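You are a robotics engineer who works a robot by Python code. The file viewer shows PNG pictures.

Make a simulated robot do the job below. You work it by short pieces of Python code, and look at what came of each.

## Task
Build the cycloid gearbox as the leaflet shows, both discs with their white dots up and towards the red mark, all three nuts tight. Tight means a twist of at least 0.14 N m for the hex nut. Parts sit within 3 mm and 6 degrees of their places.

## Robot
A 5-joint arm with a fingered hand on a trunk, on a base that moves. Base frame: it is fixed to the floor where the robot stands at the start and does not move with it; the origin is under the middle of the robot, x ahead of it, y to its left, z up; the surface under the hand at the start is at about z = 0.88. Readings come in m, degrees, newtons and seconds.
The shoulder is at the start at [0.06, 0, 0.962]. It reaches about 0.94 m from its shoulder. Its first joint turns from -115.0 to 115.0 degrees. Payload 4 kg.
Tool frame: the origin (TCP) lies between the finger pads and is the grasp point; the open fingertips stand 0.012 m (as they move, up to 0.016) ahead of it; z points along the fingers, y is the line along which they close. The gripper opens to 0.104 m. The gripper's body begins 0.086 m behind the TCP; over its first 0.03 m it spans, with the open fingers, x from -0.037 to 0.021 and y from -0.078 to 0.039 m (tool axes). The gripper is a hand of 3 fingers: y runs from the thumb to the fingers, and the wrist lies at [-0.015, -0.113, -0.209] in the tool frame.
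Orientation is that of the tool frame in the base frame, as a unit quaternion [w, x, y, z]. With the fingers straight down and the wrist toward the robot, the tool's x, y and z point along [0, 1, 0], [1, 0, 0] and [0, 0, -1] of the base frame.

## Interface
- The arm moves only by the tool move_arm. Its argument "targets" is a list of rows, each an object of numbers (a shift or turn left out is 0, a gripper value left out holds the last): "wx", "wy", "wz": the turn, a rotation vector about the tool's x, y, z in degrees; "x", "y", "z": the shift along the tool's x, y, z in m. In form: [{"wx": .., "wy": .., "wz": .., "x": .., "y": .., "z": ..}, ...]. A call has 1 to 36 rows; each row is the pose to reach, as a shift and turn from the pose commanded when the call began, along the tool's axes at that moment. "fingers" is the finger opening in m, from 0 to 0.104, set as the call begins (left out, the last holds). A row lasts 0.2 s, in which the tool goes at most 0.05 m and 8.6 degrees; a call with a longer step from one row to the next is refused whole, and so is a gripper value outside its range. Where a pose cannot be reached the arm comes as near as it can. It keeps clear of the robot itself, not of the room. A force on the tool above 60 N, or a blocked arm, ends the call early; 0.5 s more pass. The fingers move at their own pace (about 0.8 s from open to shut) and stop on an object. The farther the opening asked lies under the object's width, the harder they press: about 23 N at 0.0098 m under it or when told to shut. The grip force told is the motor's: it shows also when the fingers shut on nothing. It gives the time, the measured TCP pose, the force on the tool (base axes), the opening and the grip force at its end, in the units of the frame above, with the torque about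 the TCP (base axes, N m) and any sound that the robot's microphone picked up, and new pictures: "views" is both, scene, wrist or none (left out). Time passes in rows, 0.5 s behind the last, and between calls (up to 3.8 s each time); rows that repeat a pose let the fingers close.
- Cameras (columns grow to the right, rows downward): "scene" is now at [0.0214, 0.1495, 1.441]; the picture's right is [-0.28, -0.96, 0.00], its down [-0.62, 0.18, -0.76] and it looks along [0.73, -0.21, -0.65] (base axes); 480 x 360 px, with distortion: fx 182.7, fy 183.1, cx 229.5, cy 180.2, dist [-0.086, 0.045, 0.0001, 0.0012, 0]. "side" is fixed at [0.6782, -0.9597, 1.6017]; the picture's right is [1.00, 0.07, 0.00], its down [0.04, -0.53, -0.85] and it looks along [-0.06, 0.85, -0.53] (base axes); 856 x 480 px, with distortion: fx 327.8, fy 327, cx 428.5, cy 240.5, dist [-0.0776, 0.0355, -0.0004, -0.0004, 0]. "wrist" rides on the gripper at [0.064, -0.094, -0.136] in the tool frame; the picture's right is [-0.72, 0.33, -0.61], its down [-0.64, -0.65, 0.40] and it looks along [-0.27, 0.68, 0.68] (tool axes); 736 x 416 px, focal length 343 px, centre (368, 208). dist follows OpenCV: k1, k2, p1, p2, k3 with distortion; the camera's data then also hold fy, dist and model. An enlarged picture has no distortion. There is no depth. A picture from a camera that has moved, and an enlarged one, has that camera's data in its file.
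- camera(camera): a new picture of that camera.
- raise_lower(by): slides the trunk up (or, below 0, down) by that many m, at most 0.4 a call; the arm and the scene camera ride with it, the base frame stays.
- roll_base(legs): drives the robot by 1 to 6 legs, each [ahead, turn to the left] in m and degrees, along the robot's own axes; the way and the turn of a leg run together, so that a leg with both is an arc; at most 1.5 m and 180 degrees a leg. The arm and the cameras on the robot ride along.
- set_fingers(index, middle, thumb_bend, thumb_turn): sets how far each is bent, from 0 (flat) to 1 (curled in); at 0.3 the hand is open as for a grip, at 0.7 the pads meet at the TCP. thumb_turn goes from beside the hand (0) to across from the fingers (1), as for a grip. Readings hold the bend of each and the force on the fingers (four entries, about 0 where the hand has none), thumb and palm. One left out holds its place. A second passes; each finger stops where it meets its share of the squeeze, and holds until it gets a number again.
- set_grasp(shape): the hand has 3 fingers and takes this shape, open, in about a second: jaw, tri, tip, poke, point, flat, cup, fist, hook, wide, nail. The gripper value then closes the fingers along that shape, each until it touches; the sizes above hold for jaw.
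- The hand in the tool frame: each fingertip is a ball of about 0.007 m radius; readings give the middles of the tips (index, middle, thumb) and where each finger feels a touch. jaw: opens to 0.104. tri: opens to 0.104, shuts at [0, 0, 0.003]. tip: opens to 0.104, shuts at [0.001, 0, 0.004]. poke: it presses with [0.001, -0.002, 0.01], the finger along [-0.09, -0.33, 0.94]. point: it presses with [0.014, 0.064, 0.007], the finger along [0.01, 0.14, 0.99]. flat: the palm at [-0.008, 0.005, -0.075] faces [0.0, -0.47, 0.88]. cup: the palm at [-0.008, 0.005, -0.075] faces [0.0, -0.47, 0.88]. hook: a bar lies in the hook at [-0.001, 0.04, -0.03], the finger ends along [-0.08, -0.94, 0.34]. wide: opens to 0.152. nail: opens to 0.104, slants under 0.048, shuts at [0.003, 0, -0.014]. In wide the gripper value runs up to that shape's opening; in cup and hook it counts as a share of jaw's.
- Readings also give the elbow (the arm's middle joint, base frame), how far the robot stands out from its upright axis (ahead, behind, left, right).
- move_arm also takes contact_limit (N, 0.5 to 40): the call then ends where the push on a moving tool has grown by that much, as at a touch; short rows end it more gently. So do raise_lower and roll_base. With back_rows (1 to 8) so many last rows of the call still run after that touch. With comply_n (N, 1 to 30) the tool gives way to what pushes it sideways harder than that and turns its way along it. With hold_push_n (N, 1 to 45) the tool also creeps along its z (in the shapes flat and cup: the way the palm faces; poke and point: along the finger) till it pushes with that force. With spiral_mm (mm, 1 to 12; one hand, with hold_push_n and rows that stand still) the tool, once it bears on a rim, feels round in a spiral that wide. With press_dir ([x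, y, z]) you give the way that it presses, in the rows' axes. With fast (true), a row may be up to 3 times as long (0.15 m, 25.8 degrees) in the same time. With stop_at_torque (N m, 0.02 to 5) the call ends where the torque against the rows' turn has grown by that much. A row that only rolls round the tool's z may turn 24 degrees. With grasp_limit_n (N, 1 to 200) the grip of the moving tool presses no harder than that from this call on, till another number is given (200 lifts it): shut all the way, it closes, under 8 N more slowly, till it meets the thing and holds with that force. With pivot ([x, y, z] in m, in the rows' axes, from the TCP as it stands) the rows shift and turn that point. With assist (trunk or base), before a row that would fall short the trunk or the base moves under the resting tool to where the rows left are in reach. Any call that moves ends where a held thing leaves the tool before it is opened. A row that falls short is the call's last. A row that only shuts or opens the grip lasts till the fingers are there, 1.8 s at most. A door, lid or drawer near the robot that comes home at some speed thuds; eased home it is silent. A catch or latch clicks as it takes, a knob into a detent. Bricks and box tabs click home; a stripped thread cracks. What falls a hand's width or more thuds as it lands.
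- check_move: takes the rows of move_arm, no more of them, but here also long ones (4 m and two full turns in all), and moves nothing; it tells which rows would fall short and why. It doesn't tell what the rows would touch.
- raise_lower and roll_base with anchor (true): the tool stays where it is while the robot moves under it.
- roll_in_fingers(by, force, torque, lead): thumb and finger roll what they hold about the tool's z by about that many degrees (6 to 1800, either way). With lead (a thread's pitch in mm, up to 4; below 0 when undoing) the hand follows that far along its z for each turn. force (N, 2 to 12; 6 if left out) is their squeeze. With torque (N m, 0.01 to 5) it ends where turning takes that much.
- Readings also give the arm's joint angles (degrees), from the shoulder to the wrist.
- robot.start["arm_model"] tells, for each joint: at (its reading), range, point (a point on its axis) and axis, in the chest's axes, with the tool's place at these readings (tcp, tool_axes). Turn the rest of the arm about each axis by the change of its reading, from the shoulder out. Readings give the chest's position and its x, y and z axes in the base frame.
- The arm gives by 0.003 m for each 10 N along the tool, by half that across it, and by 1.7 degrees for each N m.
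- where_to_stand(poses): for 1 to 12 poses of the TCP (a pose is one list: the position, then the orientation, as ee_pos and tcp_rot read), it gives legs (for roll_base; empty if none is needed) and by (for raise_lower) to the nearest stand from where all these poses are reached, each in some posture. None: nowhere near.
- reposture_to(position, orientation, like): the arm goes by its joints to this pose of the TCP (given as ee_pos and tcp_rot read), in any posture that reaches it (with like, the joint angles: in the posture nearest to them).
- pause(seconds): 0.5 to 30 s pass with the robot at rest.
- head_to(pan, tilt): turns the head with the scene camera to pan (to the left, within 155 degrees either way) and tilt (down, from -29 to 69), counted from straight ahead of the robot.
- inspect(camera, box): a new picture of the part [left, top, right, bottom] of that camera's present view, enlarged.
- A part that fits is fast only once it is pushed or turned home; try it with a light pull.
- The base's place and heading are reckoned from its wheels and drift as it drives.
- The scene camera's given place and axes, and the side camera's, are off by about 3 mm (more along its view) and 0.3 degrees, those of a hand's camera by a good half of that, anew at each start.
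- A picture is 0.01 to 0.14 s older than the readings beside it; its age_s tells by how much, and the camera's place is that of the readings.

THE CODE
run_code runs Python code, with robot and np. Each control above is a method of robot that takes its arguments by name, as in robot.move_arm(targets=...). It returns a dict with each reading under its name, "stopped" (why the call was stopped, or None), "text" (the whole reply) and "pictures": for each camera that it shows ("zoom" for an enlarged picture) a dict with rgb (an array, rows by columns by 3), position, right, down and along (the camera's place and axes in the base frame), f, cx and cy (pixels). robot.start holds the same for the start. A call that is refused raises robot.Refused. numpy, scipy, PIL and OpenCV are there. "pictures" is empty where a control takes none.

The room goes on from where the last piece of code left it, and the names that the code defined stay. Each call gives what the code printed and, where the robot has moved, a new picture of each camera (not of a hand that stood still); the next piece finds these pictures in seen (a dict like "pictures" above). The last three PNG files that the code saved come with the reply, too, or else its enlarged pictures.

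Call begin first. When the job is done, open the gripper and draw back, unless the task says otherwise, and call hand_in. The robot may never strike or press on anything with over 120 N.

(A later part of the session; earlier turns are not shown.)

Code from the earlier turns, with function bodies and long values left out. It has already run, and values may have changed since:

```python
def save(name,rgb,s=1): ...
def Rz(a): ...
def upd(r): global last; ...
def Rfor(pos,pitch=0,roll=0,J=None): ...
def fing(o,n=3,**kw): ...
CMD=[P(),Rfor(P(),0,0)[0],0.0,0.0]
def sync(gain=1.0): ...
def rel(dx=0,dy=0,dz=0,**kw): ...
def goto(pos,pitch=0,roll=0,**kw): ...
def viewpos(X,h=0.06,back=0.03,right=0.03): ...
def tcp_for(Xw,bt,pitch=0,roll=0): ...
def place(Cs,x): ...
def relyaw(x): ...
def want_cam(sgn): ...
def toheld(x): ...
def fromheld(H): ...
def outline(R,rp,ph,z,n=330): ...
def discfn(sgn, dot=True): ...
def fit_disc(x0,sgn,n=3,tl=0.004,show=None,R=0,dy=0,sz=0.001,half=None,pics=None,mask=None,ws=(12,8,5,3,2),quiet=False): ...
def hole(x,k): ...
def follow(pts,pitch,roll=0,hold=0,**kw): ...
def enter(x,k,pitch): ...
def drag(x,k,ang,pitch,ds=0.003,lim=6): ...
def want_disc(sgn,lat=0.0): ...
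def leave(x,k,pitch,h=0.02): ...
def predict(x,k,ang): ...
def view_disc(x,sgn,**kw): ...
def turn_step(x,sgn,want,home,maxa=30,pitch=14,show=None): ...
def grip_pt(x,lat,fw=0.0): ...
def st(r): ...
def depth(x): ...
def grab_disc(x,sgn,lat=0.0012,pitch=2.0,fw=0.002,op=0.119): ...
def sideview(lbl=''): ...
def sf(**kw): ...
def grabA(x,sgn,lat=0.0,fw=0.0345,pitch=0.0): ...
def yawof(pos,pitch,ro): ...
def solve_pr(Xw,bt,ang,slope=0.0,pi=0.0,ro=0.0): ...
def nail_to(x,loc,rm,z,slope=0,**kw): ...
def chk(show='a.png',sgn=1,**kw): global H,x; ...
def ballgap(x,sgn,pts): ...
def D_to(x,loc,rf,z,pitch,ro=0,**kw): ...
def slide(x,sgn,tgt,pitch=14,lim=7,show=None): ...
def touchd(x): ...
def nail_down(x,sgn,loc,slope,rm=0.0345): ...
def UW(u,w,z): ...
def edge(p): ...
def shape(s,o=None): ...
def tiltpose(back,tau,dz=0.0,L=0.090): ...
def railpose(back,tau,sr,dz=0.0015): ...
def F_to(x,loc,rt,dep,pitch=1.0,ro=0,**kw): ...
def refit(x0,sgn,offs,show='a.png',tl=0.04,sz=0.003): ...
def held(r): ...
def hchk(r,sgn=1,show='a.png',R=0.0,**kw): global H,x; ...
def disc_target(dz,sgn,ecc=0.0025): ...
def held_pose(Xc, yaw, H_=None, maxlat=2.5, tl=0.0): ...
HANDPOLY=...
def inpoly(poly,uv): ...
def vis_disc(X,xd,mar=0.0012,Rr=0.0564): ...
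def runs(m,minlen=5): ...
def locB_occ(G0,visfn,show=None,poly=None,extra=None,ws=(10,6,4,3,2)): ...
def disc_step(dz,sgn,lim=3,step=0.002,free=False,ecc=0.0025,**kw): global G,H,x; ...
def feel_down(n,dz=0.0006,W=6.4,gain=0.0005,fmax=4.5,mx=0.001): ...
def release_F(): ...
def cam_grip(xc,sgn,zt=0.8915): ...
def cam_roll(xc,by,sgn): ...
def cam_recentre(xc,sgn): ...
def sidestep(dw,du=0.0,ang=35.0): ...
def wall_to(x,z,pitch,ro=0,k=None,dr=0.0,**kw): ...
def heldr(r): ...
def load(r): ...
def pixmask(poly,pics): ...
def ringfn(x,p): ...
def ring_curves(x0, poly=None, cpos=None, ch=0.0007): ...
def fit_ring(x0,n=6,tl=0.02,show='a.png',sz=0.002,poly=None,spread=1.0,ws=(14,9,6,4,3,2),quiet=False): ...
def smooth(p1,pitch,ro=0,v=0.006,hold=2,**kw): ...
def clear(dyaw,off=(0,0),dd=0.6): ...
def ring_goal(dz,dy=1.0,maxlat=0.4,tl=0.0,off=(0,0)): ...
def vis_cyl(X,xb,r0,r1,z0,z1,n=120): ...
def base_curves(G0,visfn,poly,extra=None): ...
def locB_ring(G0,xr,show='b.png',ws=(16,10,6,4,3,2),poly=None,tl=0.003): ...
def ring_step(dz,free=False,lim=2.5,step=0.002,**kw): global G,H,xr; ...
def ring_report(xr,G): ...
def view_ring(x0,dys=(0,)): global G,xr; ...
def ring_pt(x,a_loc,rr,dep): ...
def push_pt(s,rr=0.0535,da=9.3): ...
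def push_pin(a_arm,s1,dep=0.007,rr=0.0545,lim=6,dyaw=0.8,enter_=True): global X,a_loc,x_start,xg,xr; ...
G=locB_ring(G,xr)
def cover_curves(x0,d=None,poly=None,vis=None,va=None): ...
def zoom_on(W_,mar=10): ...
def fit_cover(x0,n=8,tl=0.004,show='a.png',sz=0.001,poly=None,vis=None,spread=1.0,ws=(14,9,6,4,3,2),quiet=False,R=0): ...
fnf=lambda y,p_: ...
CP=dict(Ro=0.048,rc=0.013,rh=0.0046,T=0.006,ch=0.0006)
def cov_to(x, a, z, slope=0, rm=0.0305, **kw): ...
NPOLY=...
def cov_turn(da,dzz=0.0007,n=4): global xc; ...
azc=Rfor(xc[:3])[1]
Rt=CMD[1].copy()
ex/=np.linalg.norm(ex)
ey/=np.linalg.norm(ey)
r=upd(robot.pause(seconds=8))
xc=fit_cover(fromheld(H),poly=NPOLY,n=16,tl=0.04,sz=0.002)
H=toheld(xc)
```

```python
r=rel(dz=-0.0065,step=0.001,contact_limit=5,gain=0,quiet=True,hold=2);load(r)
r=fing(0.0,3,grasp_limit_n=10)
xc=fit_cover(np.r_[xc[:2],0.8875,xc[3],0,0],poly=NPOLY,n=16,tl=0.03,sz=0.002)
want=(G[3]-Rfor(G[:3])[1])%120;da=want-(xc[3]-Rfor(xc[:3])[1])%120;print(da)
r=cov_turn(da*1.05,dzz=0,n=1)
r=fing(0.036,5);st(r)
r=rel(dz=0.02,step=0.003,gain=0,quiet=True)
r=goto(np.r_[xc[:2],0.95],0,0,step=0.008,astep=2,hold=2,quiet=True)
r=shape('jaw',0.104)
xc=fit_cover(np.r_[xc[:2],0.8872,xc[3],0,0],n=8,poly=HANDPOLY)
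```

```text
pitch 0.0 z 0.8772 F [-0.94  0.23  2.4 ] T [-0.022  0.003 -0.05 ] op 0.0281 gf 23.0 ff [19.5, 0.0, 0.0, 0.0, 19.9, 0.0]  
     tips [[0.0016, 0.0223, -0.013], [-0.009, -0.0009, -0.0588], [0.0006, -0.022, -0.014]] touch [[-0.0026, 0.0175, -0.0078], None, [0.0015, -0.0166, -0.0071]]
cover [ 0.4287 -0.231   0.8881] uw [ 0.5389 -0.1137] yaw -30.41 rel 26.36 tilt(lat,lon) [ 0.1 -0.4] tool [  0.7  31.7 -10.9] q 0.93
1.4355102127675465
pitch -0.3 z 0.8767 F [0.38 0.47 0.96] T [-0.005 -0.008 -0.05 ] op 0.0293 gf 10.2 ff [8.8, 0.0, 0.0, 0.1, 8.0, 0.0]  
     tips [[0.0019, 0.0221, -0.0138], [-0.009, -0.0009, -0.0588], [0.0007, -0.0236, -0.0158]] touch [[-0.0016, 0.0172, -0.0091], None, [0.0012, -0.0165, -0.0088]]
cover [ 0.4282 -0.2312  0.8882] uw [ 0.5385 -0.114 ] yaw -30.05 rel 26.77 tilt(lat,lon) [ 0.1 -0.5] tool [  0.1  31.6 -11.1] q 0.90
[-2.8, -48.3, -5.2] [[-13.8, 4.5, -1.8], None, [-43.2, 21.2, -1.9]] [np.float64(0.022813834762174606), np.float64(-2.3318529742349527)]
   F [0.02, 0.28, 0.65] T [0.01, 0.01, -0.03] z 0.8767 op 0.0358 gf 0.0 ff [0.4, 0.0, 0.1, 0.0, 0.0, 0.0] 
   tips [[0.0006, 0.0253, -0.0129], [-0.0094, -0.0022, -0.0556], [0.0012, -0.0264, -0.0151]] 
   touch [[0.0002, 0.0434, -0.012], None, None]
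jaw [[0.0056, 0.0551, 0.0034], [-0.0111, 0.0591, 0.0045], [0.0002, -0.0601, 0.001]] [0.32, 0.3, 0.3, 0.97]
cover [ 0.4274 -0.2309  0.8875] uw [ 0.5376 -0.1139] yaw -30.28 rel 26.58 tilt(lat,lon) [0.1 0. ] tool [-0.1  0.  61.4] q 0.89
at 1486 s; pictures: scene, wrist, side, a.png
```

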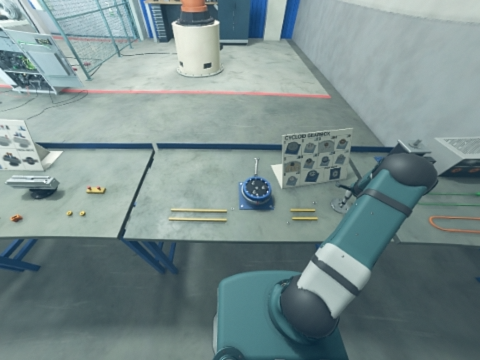

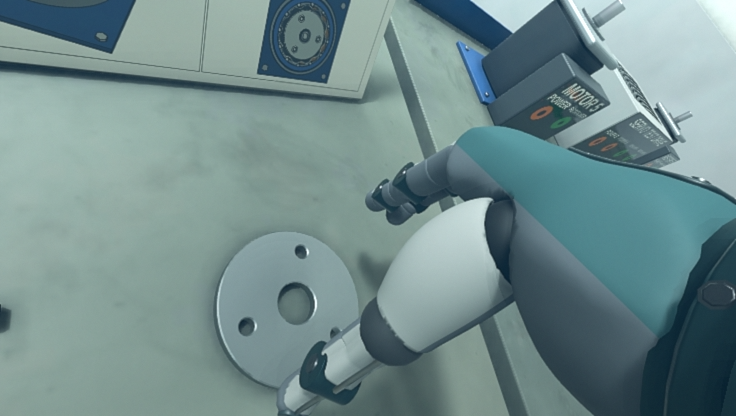

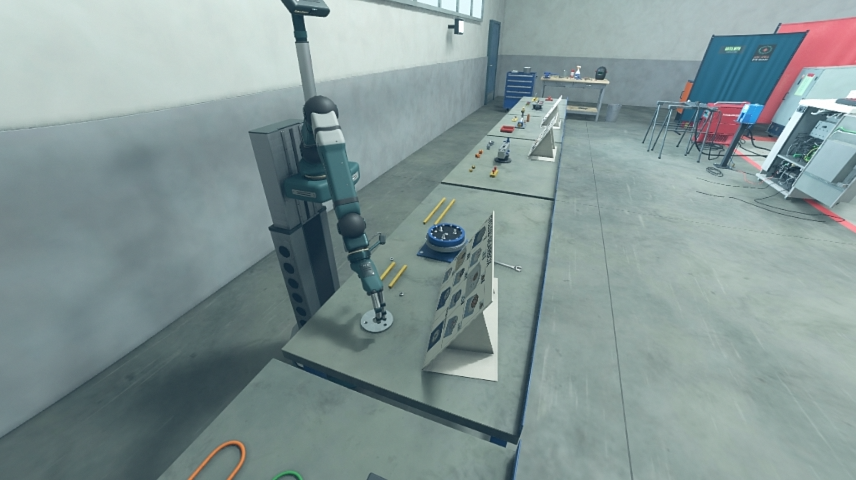

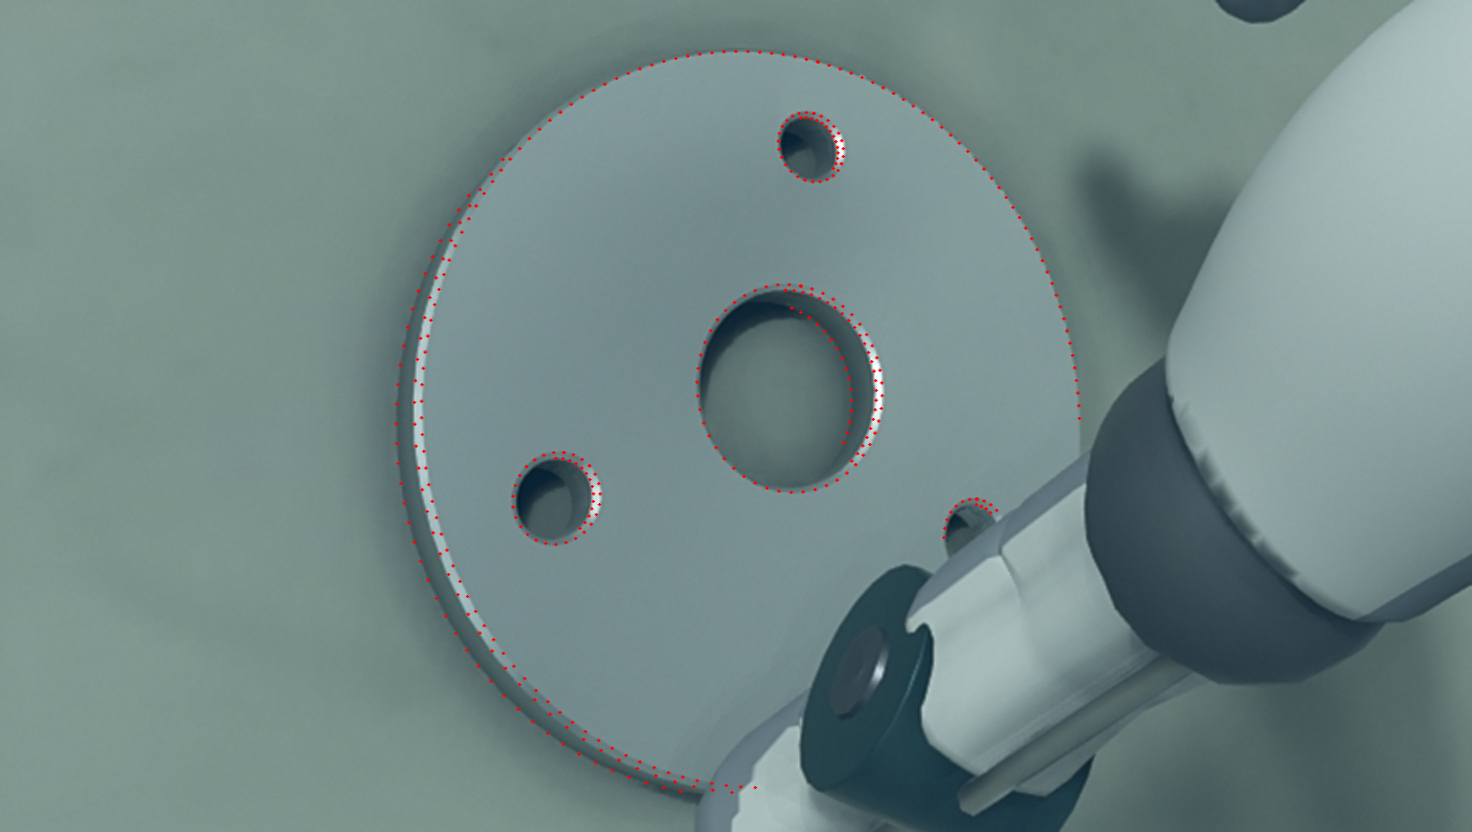

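```python
r=fing(0.104,4);print(r['fingertips'])
JB=np.array([-0.001,-0.0004,0.0105])
def jaw_to(x,z,pitch=0.8,ro=0,**kw): return goto(tcp_for([x[0],x[1],z],JB,pitch,ro),pitch,ro,gain=0,**kw)
r=jaw_to(xc,0.897,step=0.008,hold=3,quiet=True)
xc=fit_cover(xc,n=8,poly=HANDPOLY)
r=jaw_to(xc,0.889,step=0.003,hold=3,quiet=True)
xc=fit_cover(xc,n=8,poly=HANDPOLY)
r=jaw_to(xc,0.874,step=0.001,contact_limit=3);r=upd(robot.pause(seconds=0.5));st(r)
xc=fit_cover(xc,n=8,poly=HANDPOLY);print(depth(xc),touchd(xc))
```

```text
[[0.0056, 0.0551, 0.0034], [-0.0111, 0.0591, 0.0045], [0.0002, -0.0601, 0.001]]
cover [ 0.4281 -0.2304  0.8874] uw [ 0.5382 -0.1132] yaw -30.19 rel 26.59 tilt(lat,lon) [ 0.2 -0.2] tool [-0.1 -0.6 20.1] q 0.93
cover [ 0.4277 -0.2303  0.8876] uw [ 0.5377 -0.1133] yaw -30.07 rel 26.74 tilt(lat,lon) [ 0.2 -0.2] tool [-1.4 -0.7 11.9] q 0.94
t 1493.1 pos [ 0.4284 -0.2314  0.8893] pitch/roll/az 0.9 0.0 -56.8 F [-0.2, -0.4, 0.1] op 0.1028 gf 0.0 STOP: stopped in row 12: the force on the tool changed by as much as was asked; the commanded pose now lies on the row's line, as far along as the tool got 
   F [-0.04, 0.0, 0.66] T [-0.05, -0.05, -0.02] z 0.8893 op 0.1029 gf 0.1 ff [0.0, 1.4, 0.0, 0.0, 0.1, 0.1] 
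   tips [[0.0056, 0.0551, 0.0034], [-0.0111, 0.0591, 0.0045], [0.0002, -0.0601, 0.001]] 
   touch [None, [-0.0085, 0.0625, 0.0115], None]
cover [ 0.4272 -0.2298  0.8857] uw [ 0.5371 -0.1129] yaw -30.08 rel 26.74 tilt(lat,lon) [ 0.3 -0.1] tool [-1.2 -1.1  3.6] q 0.93
[-0.9, 0.1, -1.9] [None, [53.7, -35.1, -7.1], None]
at 1494 s; pictures: scene, wrist, side, a.png
```

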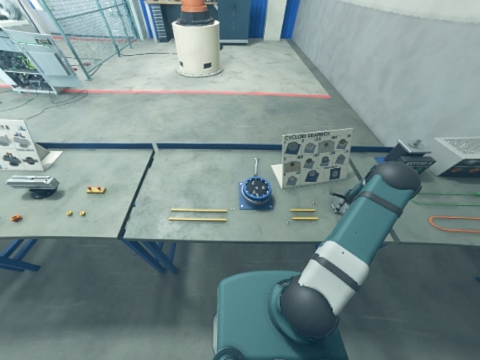

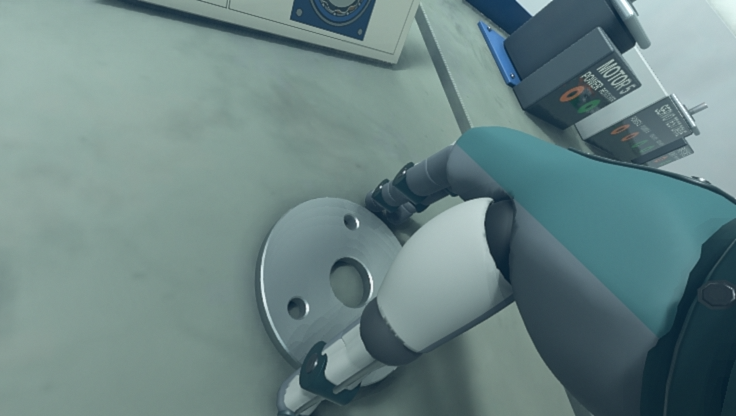

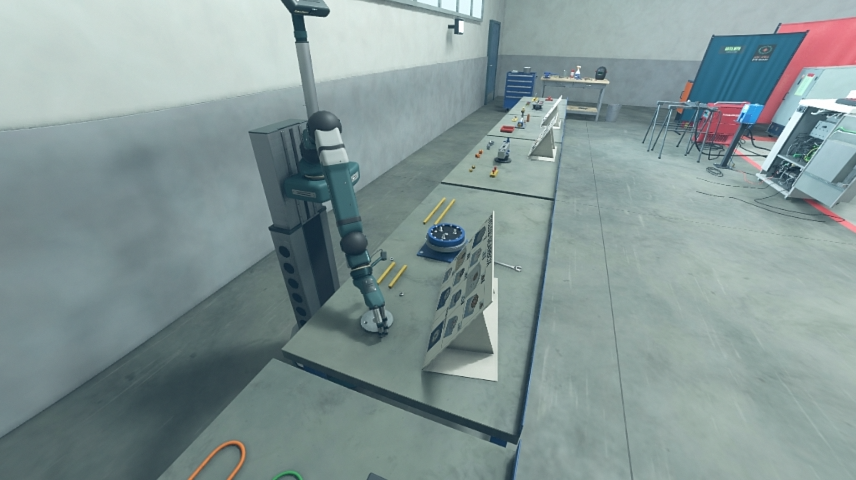

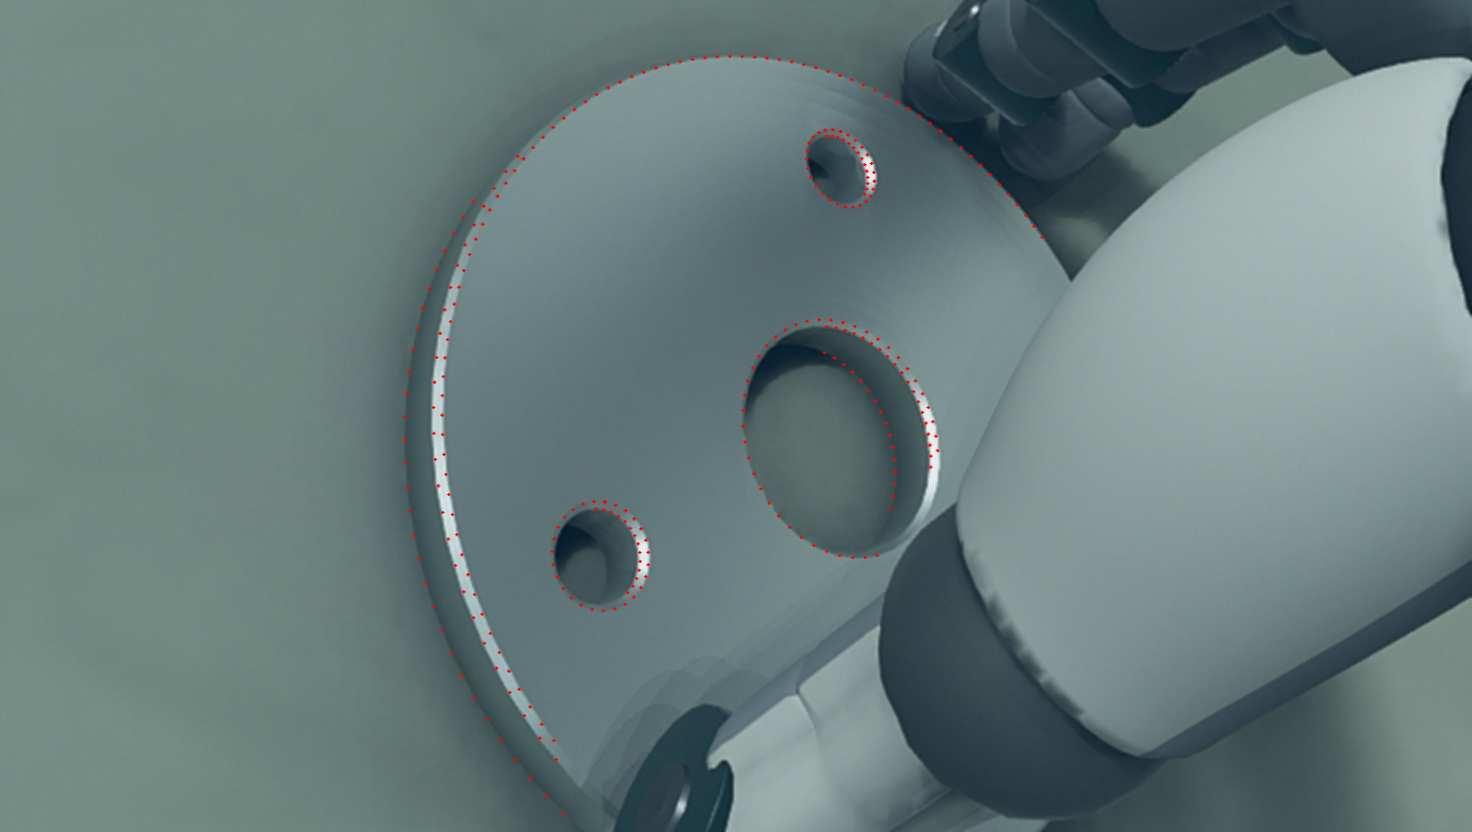

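```python
Fp=np.array([-0.003,0.059,0.011]);Xf=CMD[0]+CMD[1]@Fp
r=goto(tcp_for(Xf,Fp,1.8,0),1.8,0,step=0.001,astep=0.3,hold=3,gain=0,quiet=True);st(r)
r=fing(0.08,6,grasp_limit_n=6,hold_push_n=3);sync();st(r)
r=fing(0.08,5,grasp_limit_n=200);st(r)
xc=fit_cover(xc,poly=HANDPOLY,n=8,tl=0.01);print(depth(xc),touchd(xc));H=toheld(xc)
r=rel(dz=0.007,step=0.001,hold=4,gain=0,quiet=True);load(r)
xc=fit_cover(fromheld(H)-[0,0,0.002,0,0,0],poly=HANDPOLY,n=20,tl=0.04,sz=0.003);print(depth(xc),touchd(xc))
```

```text
F [-0.01, 0.22, 2.25] T [-0.08, 0.01, 0.05] z 0.889 op 0.0959 gf 0.0 ff [0.0, 1.9, 0.0, 0.1, 0.6, 0.0] 
   tips [[0.0062, 0.0562, 0.0042], [-0.0111, 0.0591, 0.0045], [0.0004, -0.0583, 0.0005]] 
   touch [None, [-0.0103, 0.0617, 0.0118], [-0.0002, -0.0606, 0.0079]]
   F [-0.56, 2.33, 3.71] T [0.11, 0.04, -0.05] z 0.8901 op 0.0947 gf 5.7 ff [4.4, 0.0, 0.0, 0.0, 7.9, 0.0] 
   tips [[0.0068, 0.0504, 0.0047], [-0.011, 0.0563, 0.0046], [0.0004, -0.0534, 0.0021]] 
   touch [[0.005, 0.0453, 0.0045], None, [0.0004, -0.051, 0.0033]]
   F [-0.95, 1.92, 3.86] T [0.13, 0.1, 0.05] z 0.8906 op 0.0936 gf 22.7 ff [14.3, 4.3, 0.1, 0.0, 23.4, 0.0] 
   tips [[0.0058, 0.0514, 0.0046], [-0.0102, 0.0529, 0.005], [0.0002, -0.0512, 0.0029]] 
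   touch [[0.0057, 0.0473, 0.0048], [-0.0099, 0.0475, 0.0054], [0.0015, -0.0478, 0.0039]]
cover [ 0.4275 -0.229   0.8878] uw [ 0.5372 -0.112 ] yaw -31.90 rel 24.91 tilt(lat,lon) [-0.  -1.6] tool [ 1.1 -0.5  2.3] q 0.53
[2.3, 2.7, 0.6] [[45.3, -16.2, -2.5], [38.8, -30.4, -3.1], [-42.6, 20.4, -1.6]]
pitch 1.8 z 0.8982 F [0.88 0.97 2.35] T [ 0.023 -0.075 -0.02 ] op 0.0806 gf 0.0 ff [0.0, 0.9, 0.0, 0.1, 0.0, 0.1] stopped in row 9: the held thing left the tool; the commanded pose is now the measured one 
     tips [[0.006, 0.0471, 0.0036], [-0.0112, 0.0506, 0.0049], [-0.0001, -0.0496, 0.003]] touch [None, [-0.0091, 0.0507, 0.0118], None]
cover [ 0.428  -0.2298  0.8931] uw [ 0.5379 -0.1127] yaw -32.53 rel 24.29 tilt(lat,lon) [ 1.3 -0.3] tool [ 1.  -1.3  5. ] q 0.28
[-2.6, -1.8, -0.7] [None, [43.3, -30.8, -5.2], None]
at 1500 s; pictures: scene, wrist, side, a.png
```

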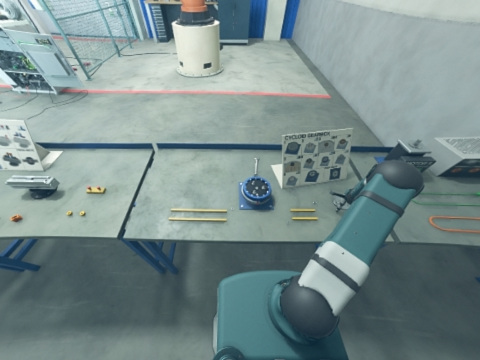

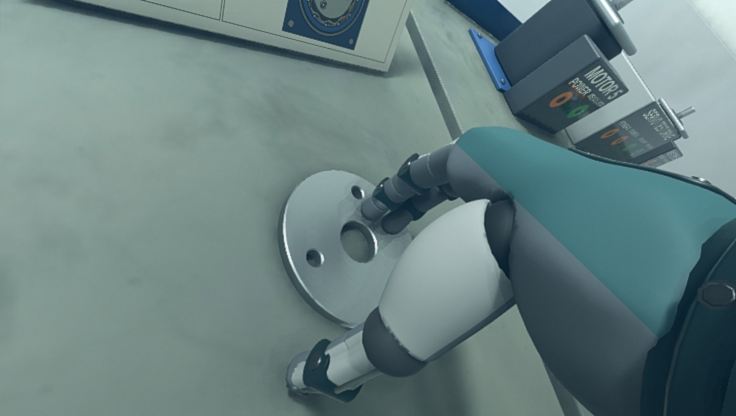

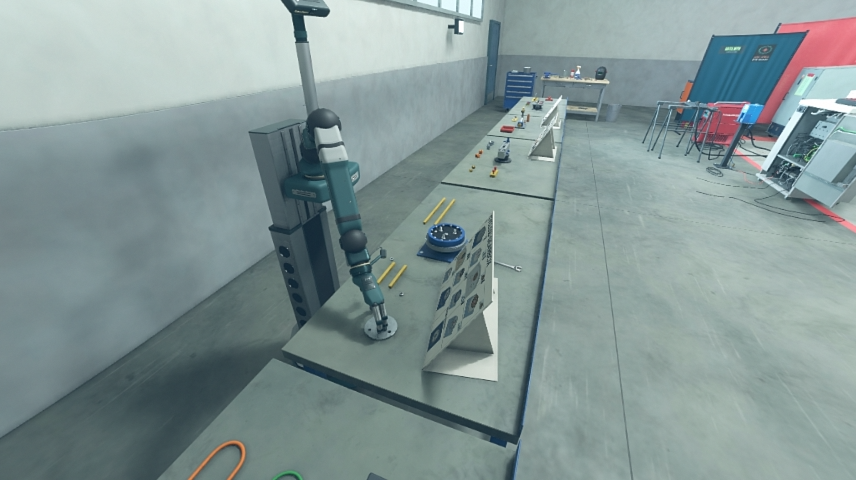

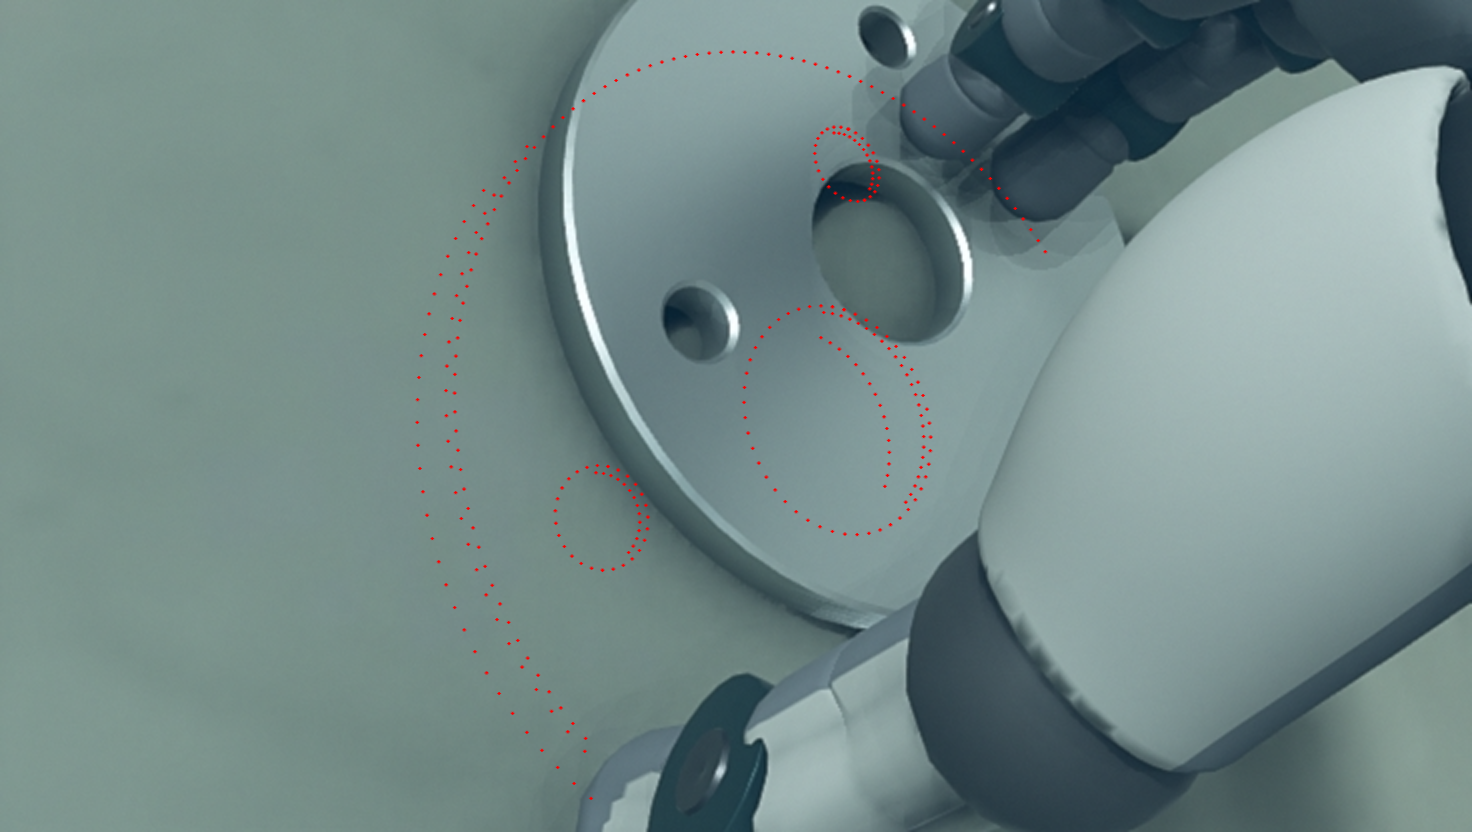

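```python
r=rel(dz=0.04,step=0.005,gain=0,quiet=True,pitch=0)
Xg=xc[:3]+Rz(Rfor(xc[:3])[1])@[0.033,0,0];Xg[2]=0.8873
r=goto(viewpos(Xg,0.06,0.04,0.02),0,step=0.01,hold=2,quiet=True);sync()
r=shape('nail',0.040)
xc=fit_cover(np.r_[Xg,-32,0,0],n=16,R=0.012,poly=NPOLY,spread=1.5)
print('want',(G[3]-Rfor(G[:3])[1])%120)
```

```text
nail [[0.0002, 0.0266, -0.0138], [-0.0089, -0.0036, -0.0466], [0.0009, -0.0281, -0.0154]] [0.64, 0.93, 0.42, 1.0]
cover [ 0.4447 -0.256   0.8871] uw [ 0.5605 -0.1341] yaw -30.41 rel 26.44 tilt(lat,lon) [ 0.1 -0.1] tool [21.5 37.8 59.8] q 0.83
want 27.863019754439684
at 1506 s; pictures: scene, wrist, side, a.png
```

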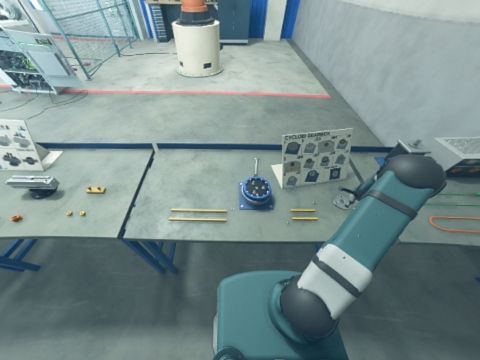

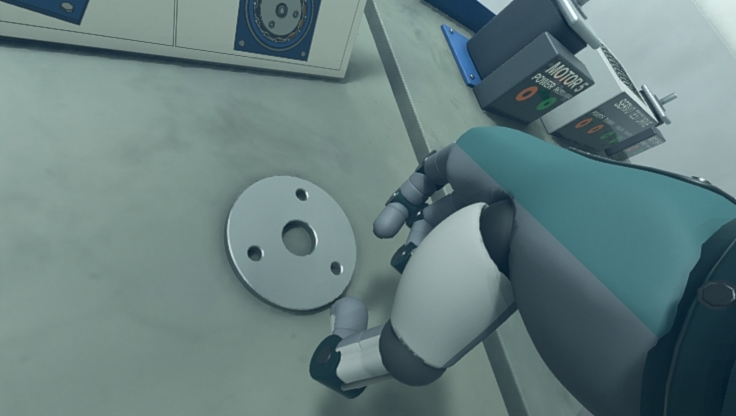

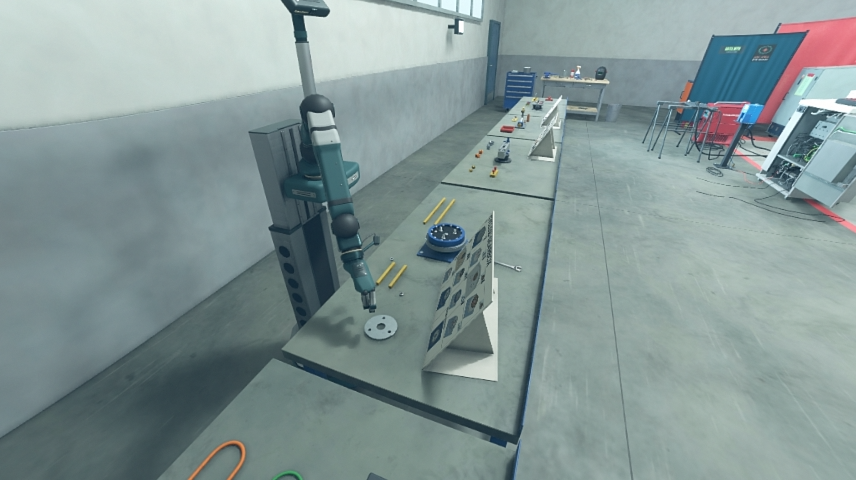

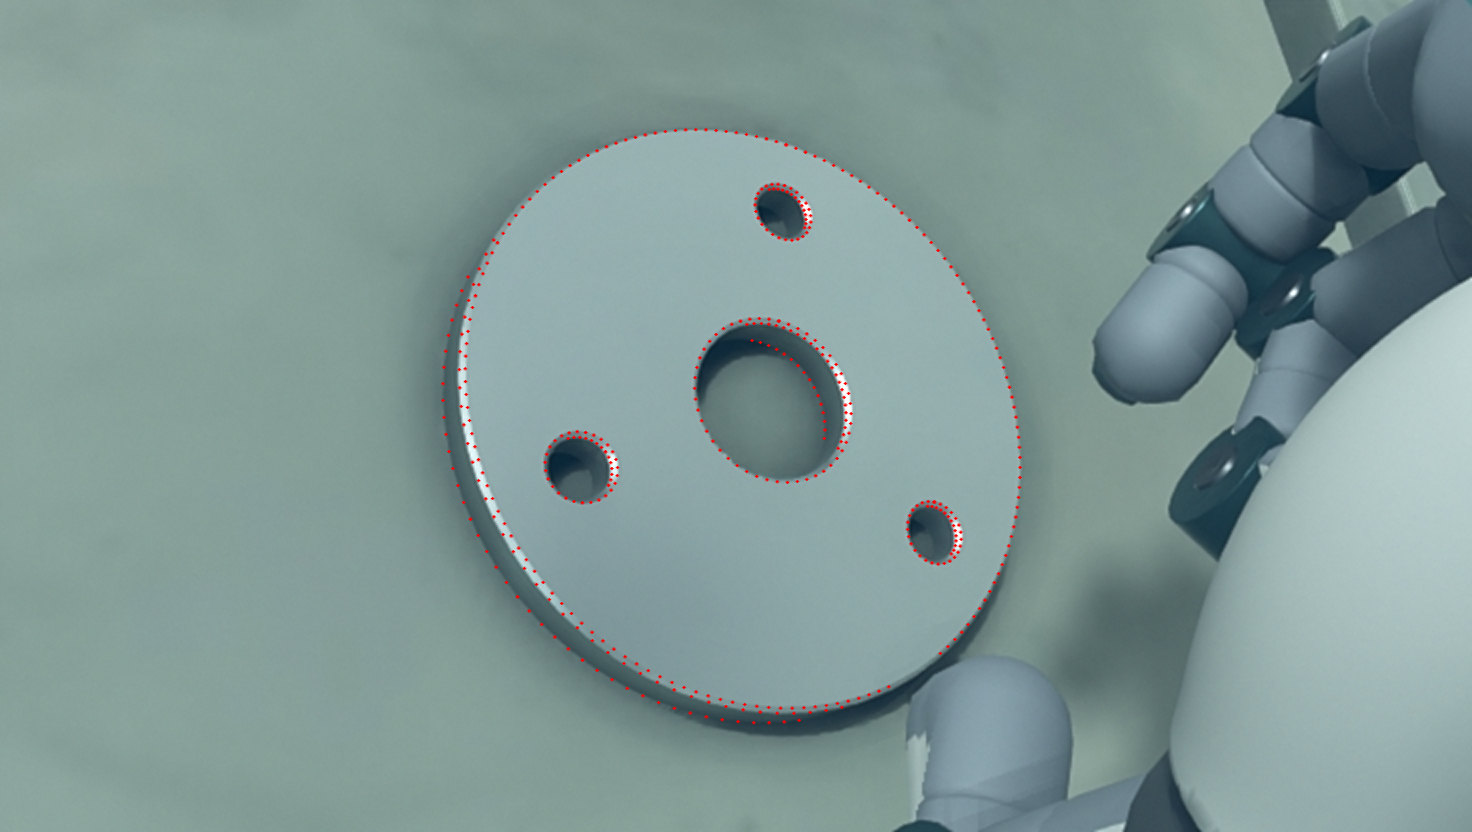

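```python
azc=Rfor(xc[:3])[1];SL=5.0
r=cov_to(xc,azc-3,0.897,SL,step=0.008,astep=2,hold=3,quiet=True,rm=0.0315)
xc=fit_cover(xc,poly=NPOLY,n=8,quiet=True)
r=cov_to(xc,azc-3,0.8895,SL,step=0.002,hold=3,quiet=True,rm=0.0315)
xc=fit_cover(xc,poly=NPOLY,n=8)
r=cov_to(xc,azc-3,0.884,SL,step=0.001,contact_limit=2.5,rm=0.0315,hold=2);st(r)
r=fing(0.036,5)
xc=fit_cover(xc,poly=NPOLY,n=8)
r=cov_to(xc,azc-3,0.876,SL,step=0.0007,contact_limit=2.5,rm=0.0315);r=upd(robot.pause(seconds=0.5));st(r)
xc=fit_cover(xc,poly=NPOLY,n=6);print(depth(xc),touchd(xc))
```

```text
cover [ 0.444  -0.2568  0.8864] uw [ 0.56  -0.135] yaw -30.61 rel 26.33 tilt(lat,lon) [ 0.1 -0.1] tool [ 1.2 31.3 -0.2] q 0.93
t 1512.0 pos [ 0.4283 -0.2302  0.8788] pitch/roll/az 5.2 3.5 -57.0 F [0.35, -0.41, 0.22] op 0.0413 gf 0.0   
   F [0.35, -0.41, 0.22] T [0.02, -0.03, -0.02] z 0.8788 op 0.0413 gf 0.0 ff [0.1, 0.0, 0.0, 0.0, 0.0, 0.1] 
   tips [[0.0002, 0.0266, -0.0138], [-0.0089, -0.0036, -0.0466], [0.0009, -0.0281, -0.0154]] 
   touch None
cover [ 0.4436 -0.2561  0.8867] uw [ 0.5595 -0.1344] yaw -30.62 rel 26.31 tilt(lat,lon) [ 0.1 -0.1] tool [ 2.  30.8 -6. ] q 0.92
t 1515.6 pos [ 0.4291 -0.2303  0.876 ] pitch/roll/az 5.2 3.5 -56.9 F [-0.6, 0.1, 1.0] op 0.0362 gf 0.1 STOP: stopped in row 9: the force on the tool changed by as much as was asked; the commanded pose now lies on the row's line, as far along as the tool got 
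   F [0.01, -0.02, 0.87] T [0.02, -0.03, -0.04] z 0.876 op 0.0363 gf 0.1 ff [0.0, 0.0, 0.0, 0.1, 0.7, 0.1] 
   tips [[0.0022, 0.0252, -0.0144], [-0.0089, -0.0036, -0.0466], [0.0016, -0.0261, -0.0147]] 
   touch [None, None, [-0.0034, -0.0278, -0.0082]]
cover [ 0.4442 -0.257   0.8878] uw [ 0.5602 -0.1352] yaw -30.58 rel 26.35 tilt(lat,lon) [ 0.1 -0.2] tool [ 2.1 32.3 -8.8] q 0.91
[-5.0, -34.2, -0.9] [None, None, [-54.8, 24.4, -5.9]]
at 1516 s; pictures: scene, wrist, side, a.png
```

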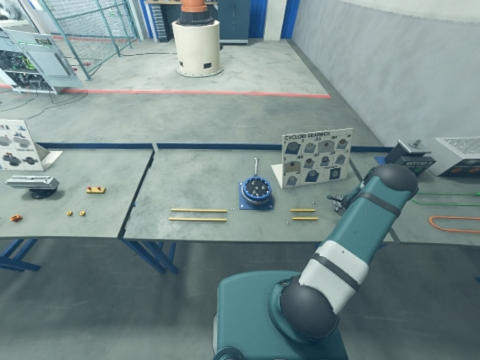

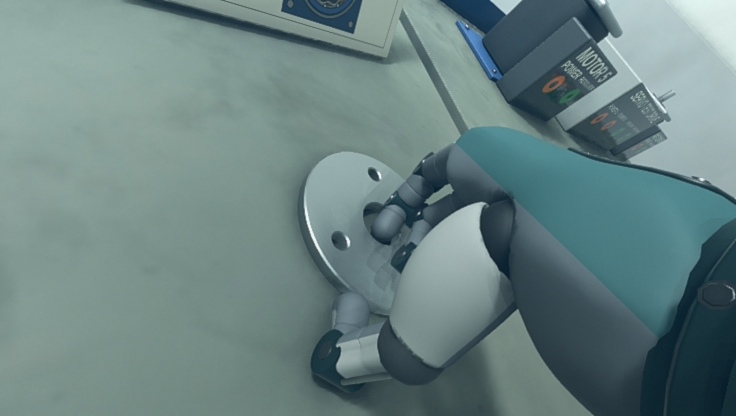

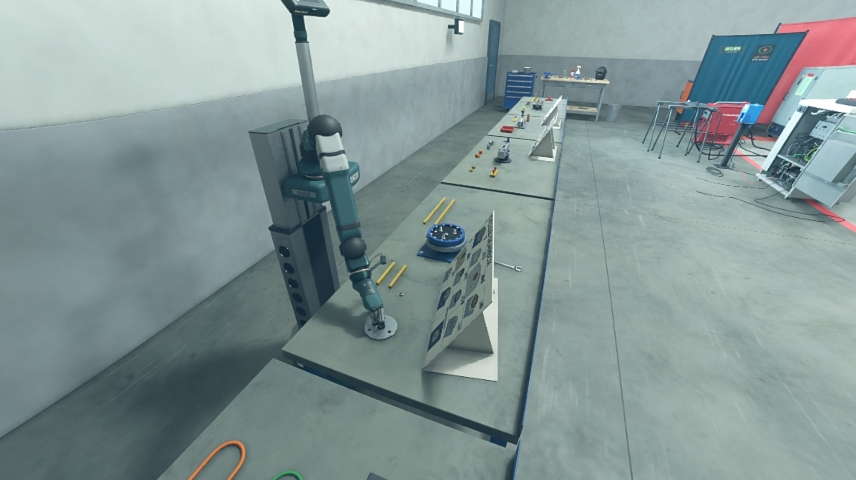

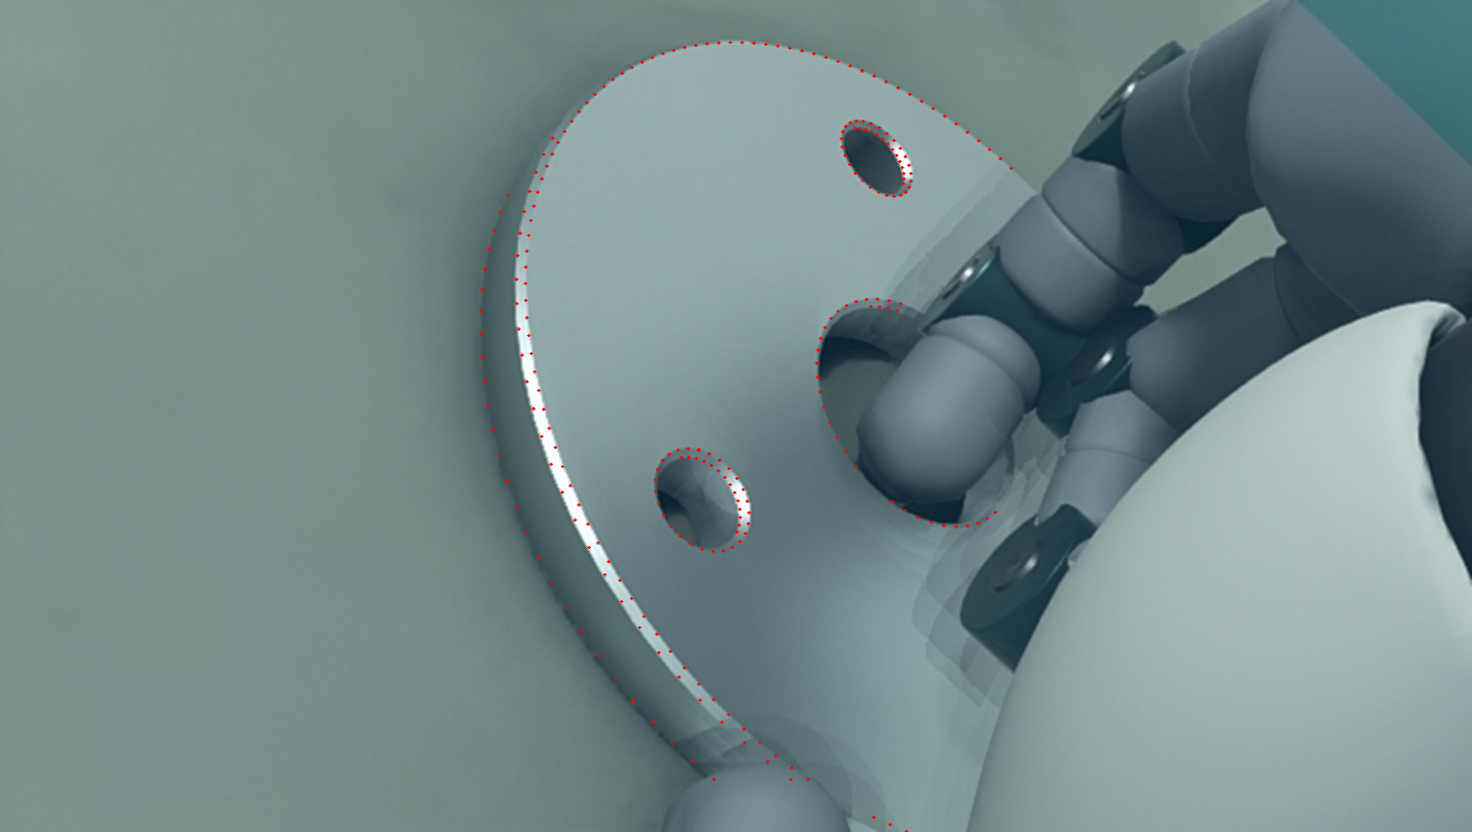

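```python
Tp=np.array([0.002,-0.026,-0.008]);Xf=CMD[0]+CMD[1]@Tp-0.0008*np.r_[CMD[1][:2,1],0]
r=goto(tcp_for(Xf,Tp,2.6,CMD[3]),2.6,CMD[3],step=0.001,astep=0.4,hold=3,gain=0,quiet=True);st(r)
xc=fit_cover(xc,poly=NPOLY,n=6);print(depth(xc),touchd(xc))
r=fing(0.0,6,grasp_limit_n=5,hold_push_n=3);sync();st(r)
r=fing(0.0,5,grasp_limit_n=200);st(r)
xc=fit_cover(xc,poly=NPOLY,n=8,tl=0.01);print(depth(xc),touchd(xc));H=toheld(xc)
r=rel(dz=0.008,step=0.001,hold=4,gain=0,quiet=True);load(r);print(CMD[0])
xc=fit_cover(fromheld(H),poly=NPOLY,n=16,tl=0.04,sz=0.002);print(depth(xc),touchd(xc));H=toheld(xc)
```

```text
F [0.38, 0.37, 1.85] T [0.02, 0.02, 0.0] z 0.8734 op 0.0363 gf 0.1 ff [0.4, 0.1, 0.0, 0.0, 1.4, 0.0] 
   tips [[0.0022, 0.0252, -0.0144], [-0.0089, -0.0036, -0.0466], [0.0016, -0.0261, -0.0153]] 
   touch [[0.0001, 0.0436, -0.0109], None, [-0.0031, -0.0286, -0.0079]]
cover [ 0.4444 -0.2564  0.8881] uw [ 0.5603 -0.1345] yaw -30.55 rel 26.34 tilt(lat,lon) [ 0.1 -0.2] tool [  2.7  32.6 -11.6] q 0.91
[-2.5, -33.1, -1.2] [[8.4, -7.6, -0.3], None, [-56.0, 24.9, -6.4]]
   F [-0.23, -0.32, 2.3] T [0.07, 0.05, 0.06] z 0.8734 op 0.0311 gf 5.7 ff [5.0, 0.0, 0.0, 0.1, 6.8, 0.0] 
   tips [[0.0018, 0.0219, -0.0138], [-0.0089, -0.003, -0.0574], [0.0006, -0.0244, -0.0152]] 
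   touch [[-0.0011, 0.0173, -0.0106], None, [0.0007, -0.0203, -0.0111]]
   F [-0.76, -0.22, 3.36] T [0.06, 0.05, 0.06] z 0.8735 op 0.0297 gf 22.6 ff [19.5, 0.0, 0.1, 0.1, 21.9, 0.0] 
   tips [[0.0018, 0.0219, -0.0138], [-0.0092, -0.0024, -0.0581], [0.0022, -0.0227, -0.0147]] 
   touch [[-0.0016, 0.0169, -0.0088], None, [0.0034, -0.0188, -0.0092]]
cover [ 0.4434 -0.2535  0.8867] uw [ 0.5586 -0.132 ] yaw -32.59 rel 24.21 tilt(lat,lon) [ 0.2 -0.3] tool [  1.9  31.5 -11.7] q 0.93
[-1.6, -44.5, -0.7] [[-14.4, 3.6, -3.7], None, [-43.9, 24.3, -4.6]]
pitch 2.4 z 0.8797 F [-0.06  0.12 -3.7 ] T [ 0.005  0.117 -0.02 ] op 0.0283 gf 22.8 ff [18.5, 0.0, 0.0, 0.0, 18.6, 0.0]  
     tips [[0.0024, 0.0224, -0.013], [-0.0092, -0.0024, -0.0581], [0.0027, -0.0232, -0.0158]] touch [[-0.0015, 0.0166, -0.0079], None, [0.0018, -0.017, -0.0093]]
[ 0.4266 -0.2275  0.8814]
cover [ 0.4428 -0.2547  0.8922] uw [ 0.5583 -0.1333] yaw -35.32 rel 21.60 tilt(lat,lon) [-1.6  2.2] tool [ 0.6 32.1 -9.3] q 0.93
[-3.0, -44.9, -1.9] [[-14.8, 4.5, -2.8], None, [-44.0, 21.4, -4.1]]
at 1524 s; pictures: scene, wrist, side, a.png
```

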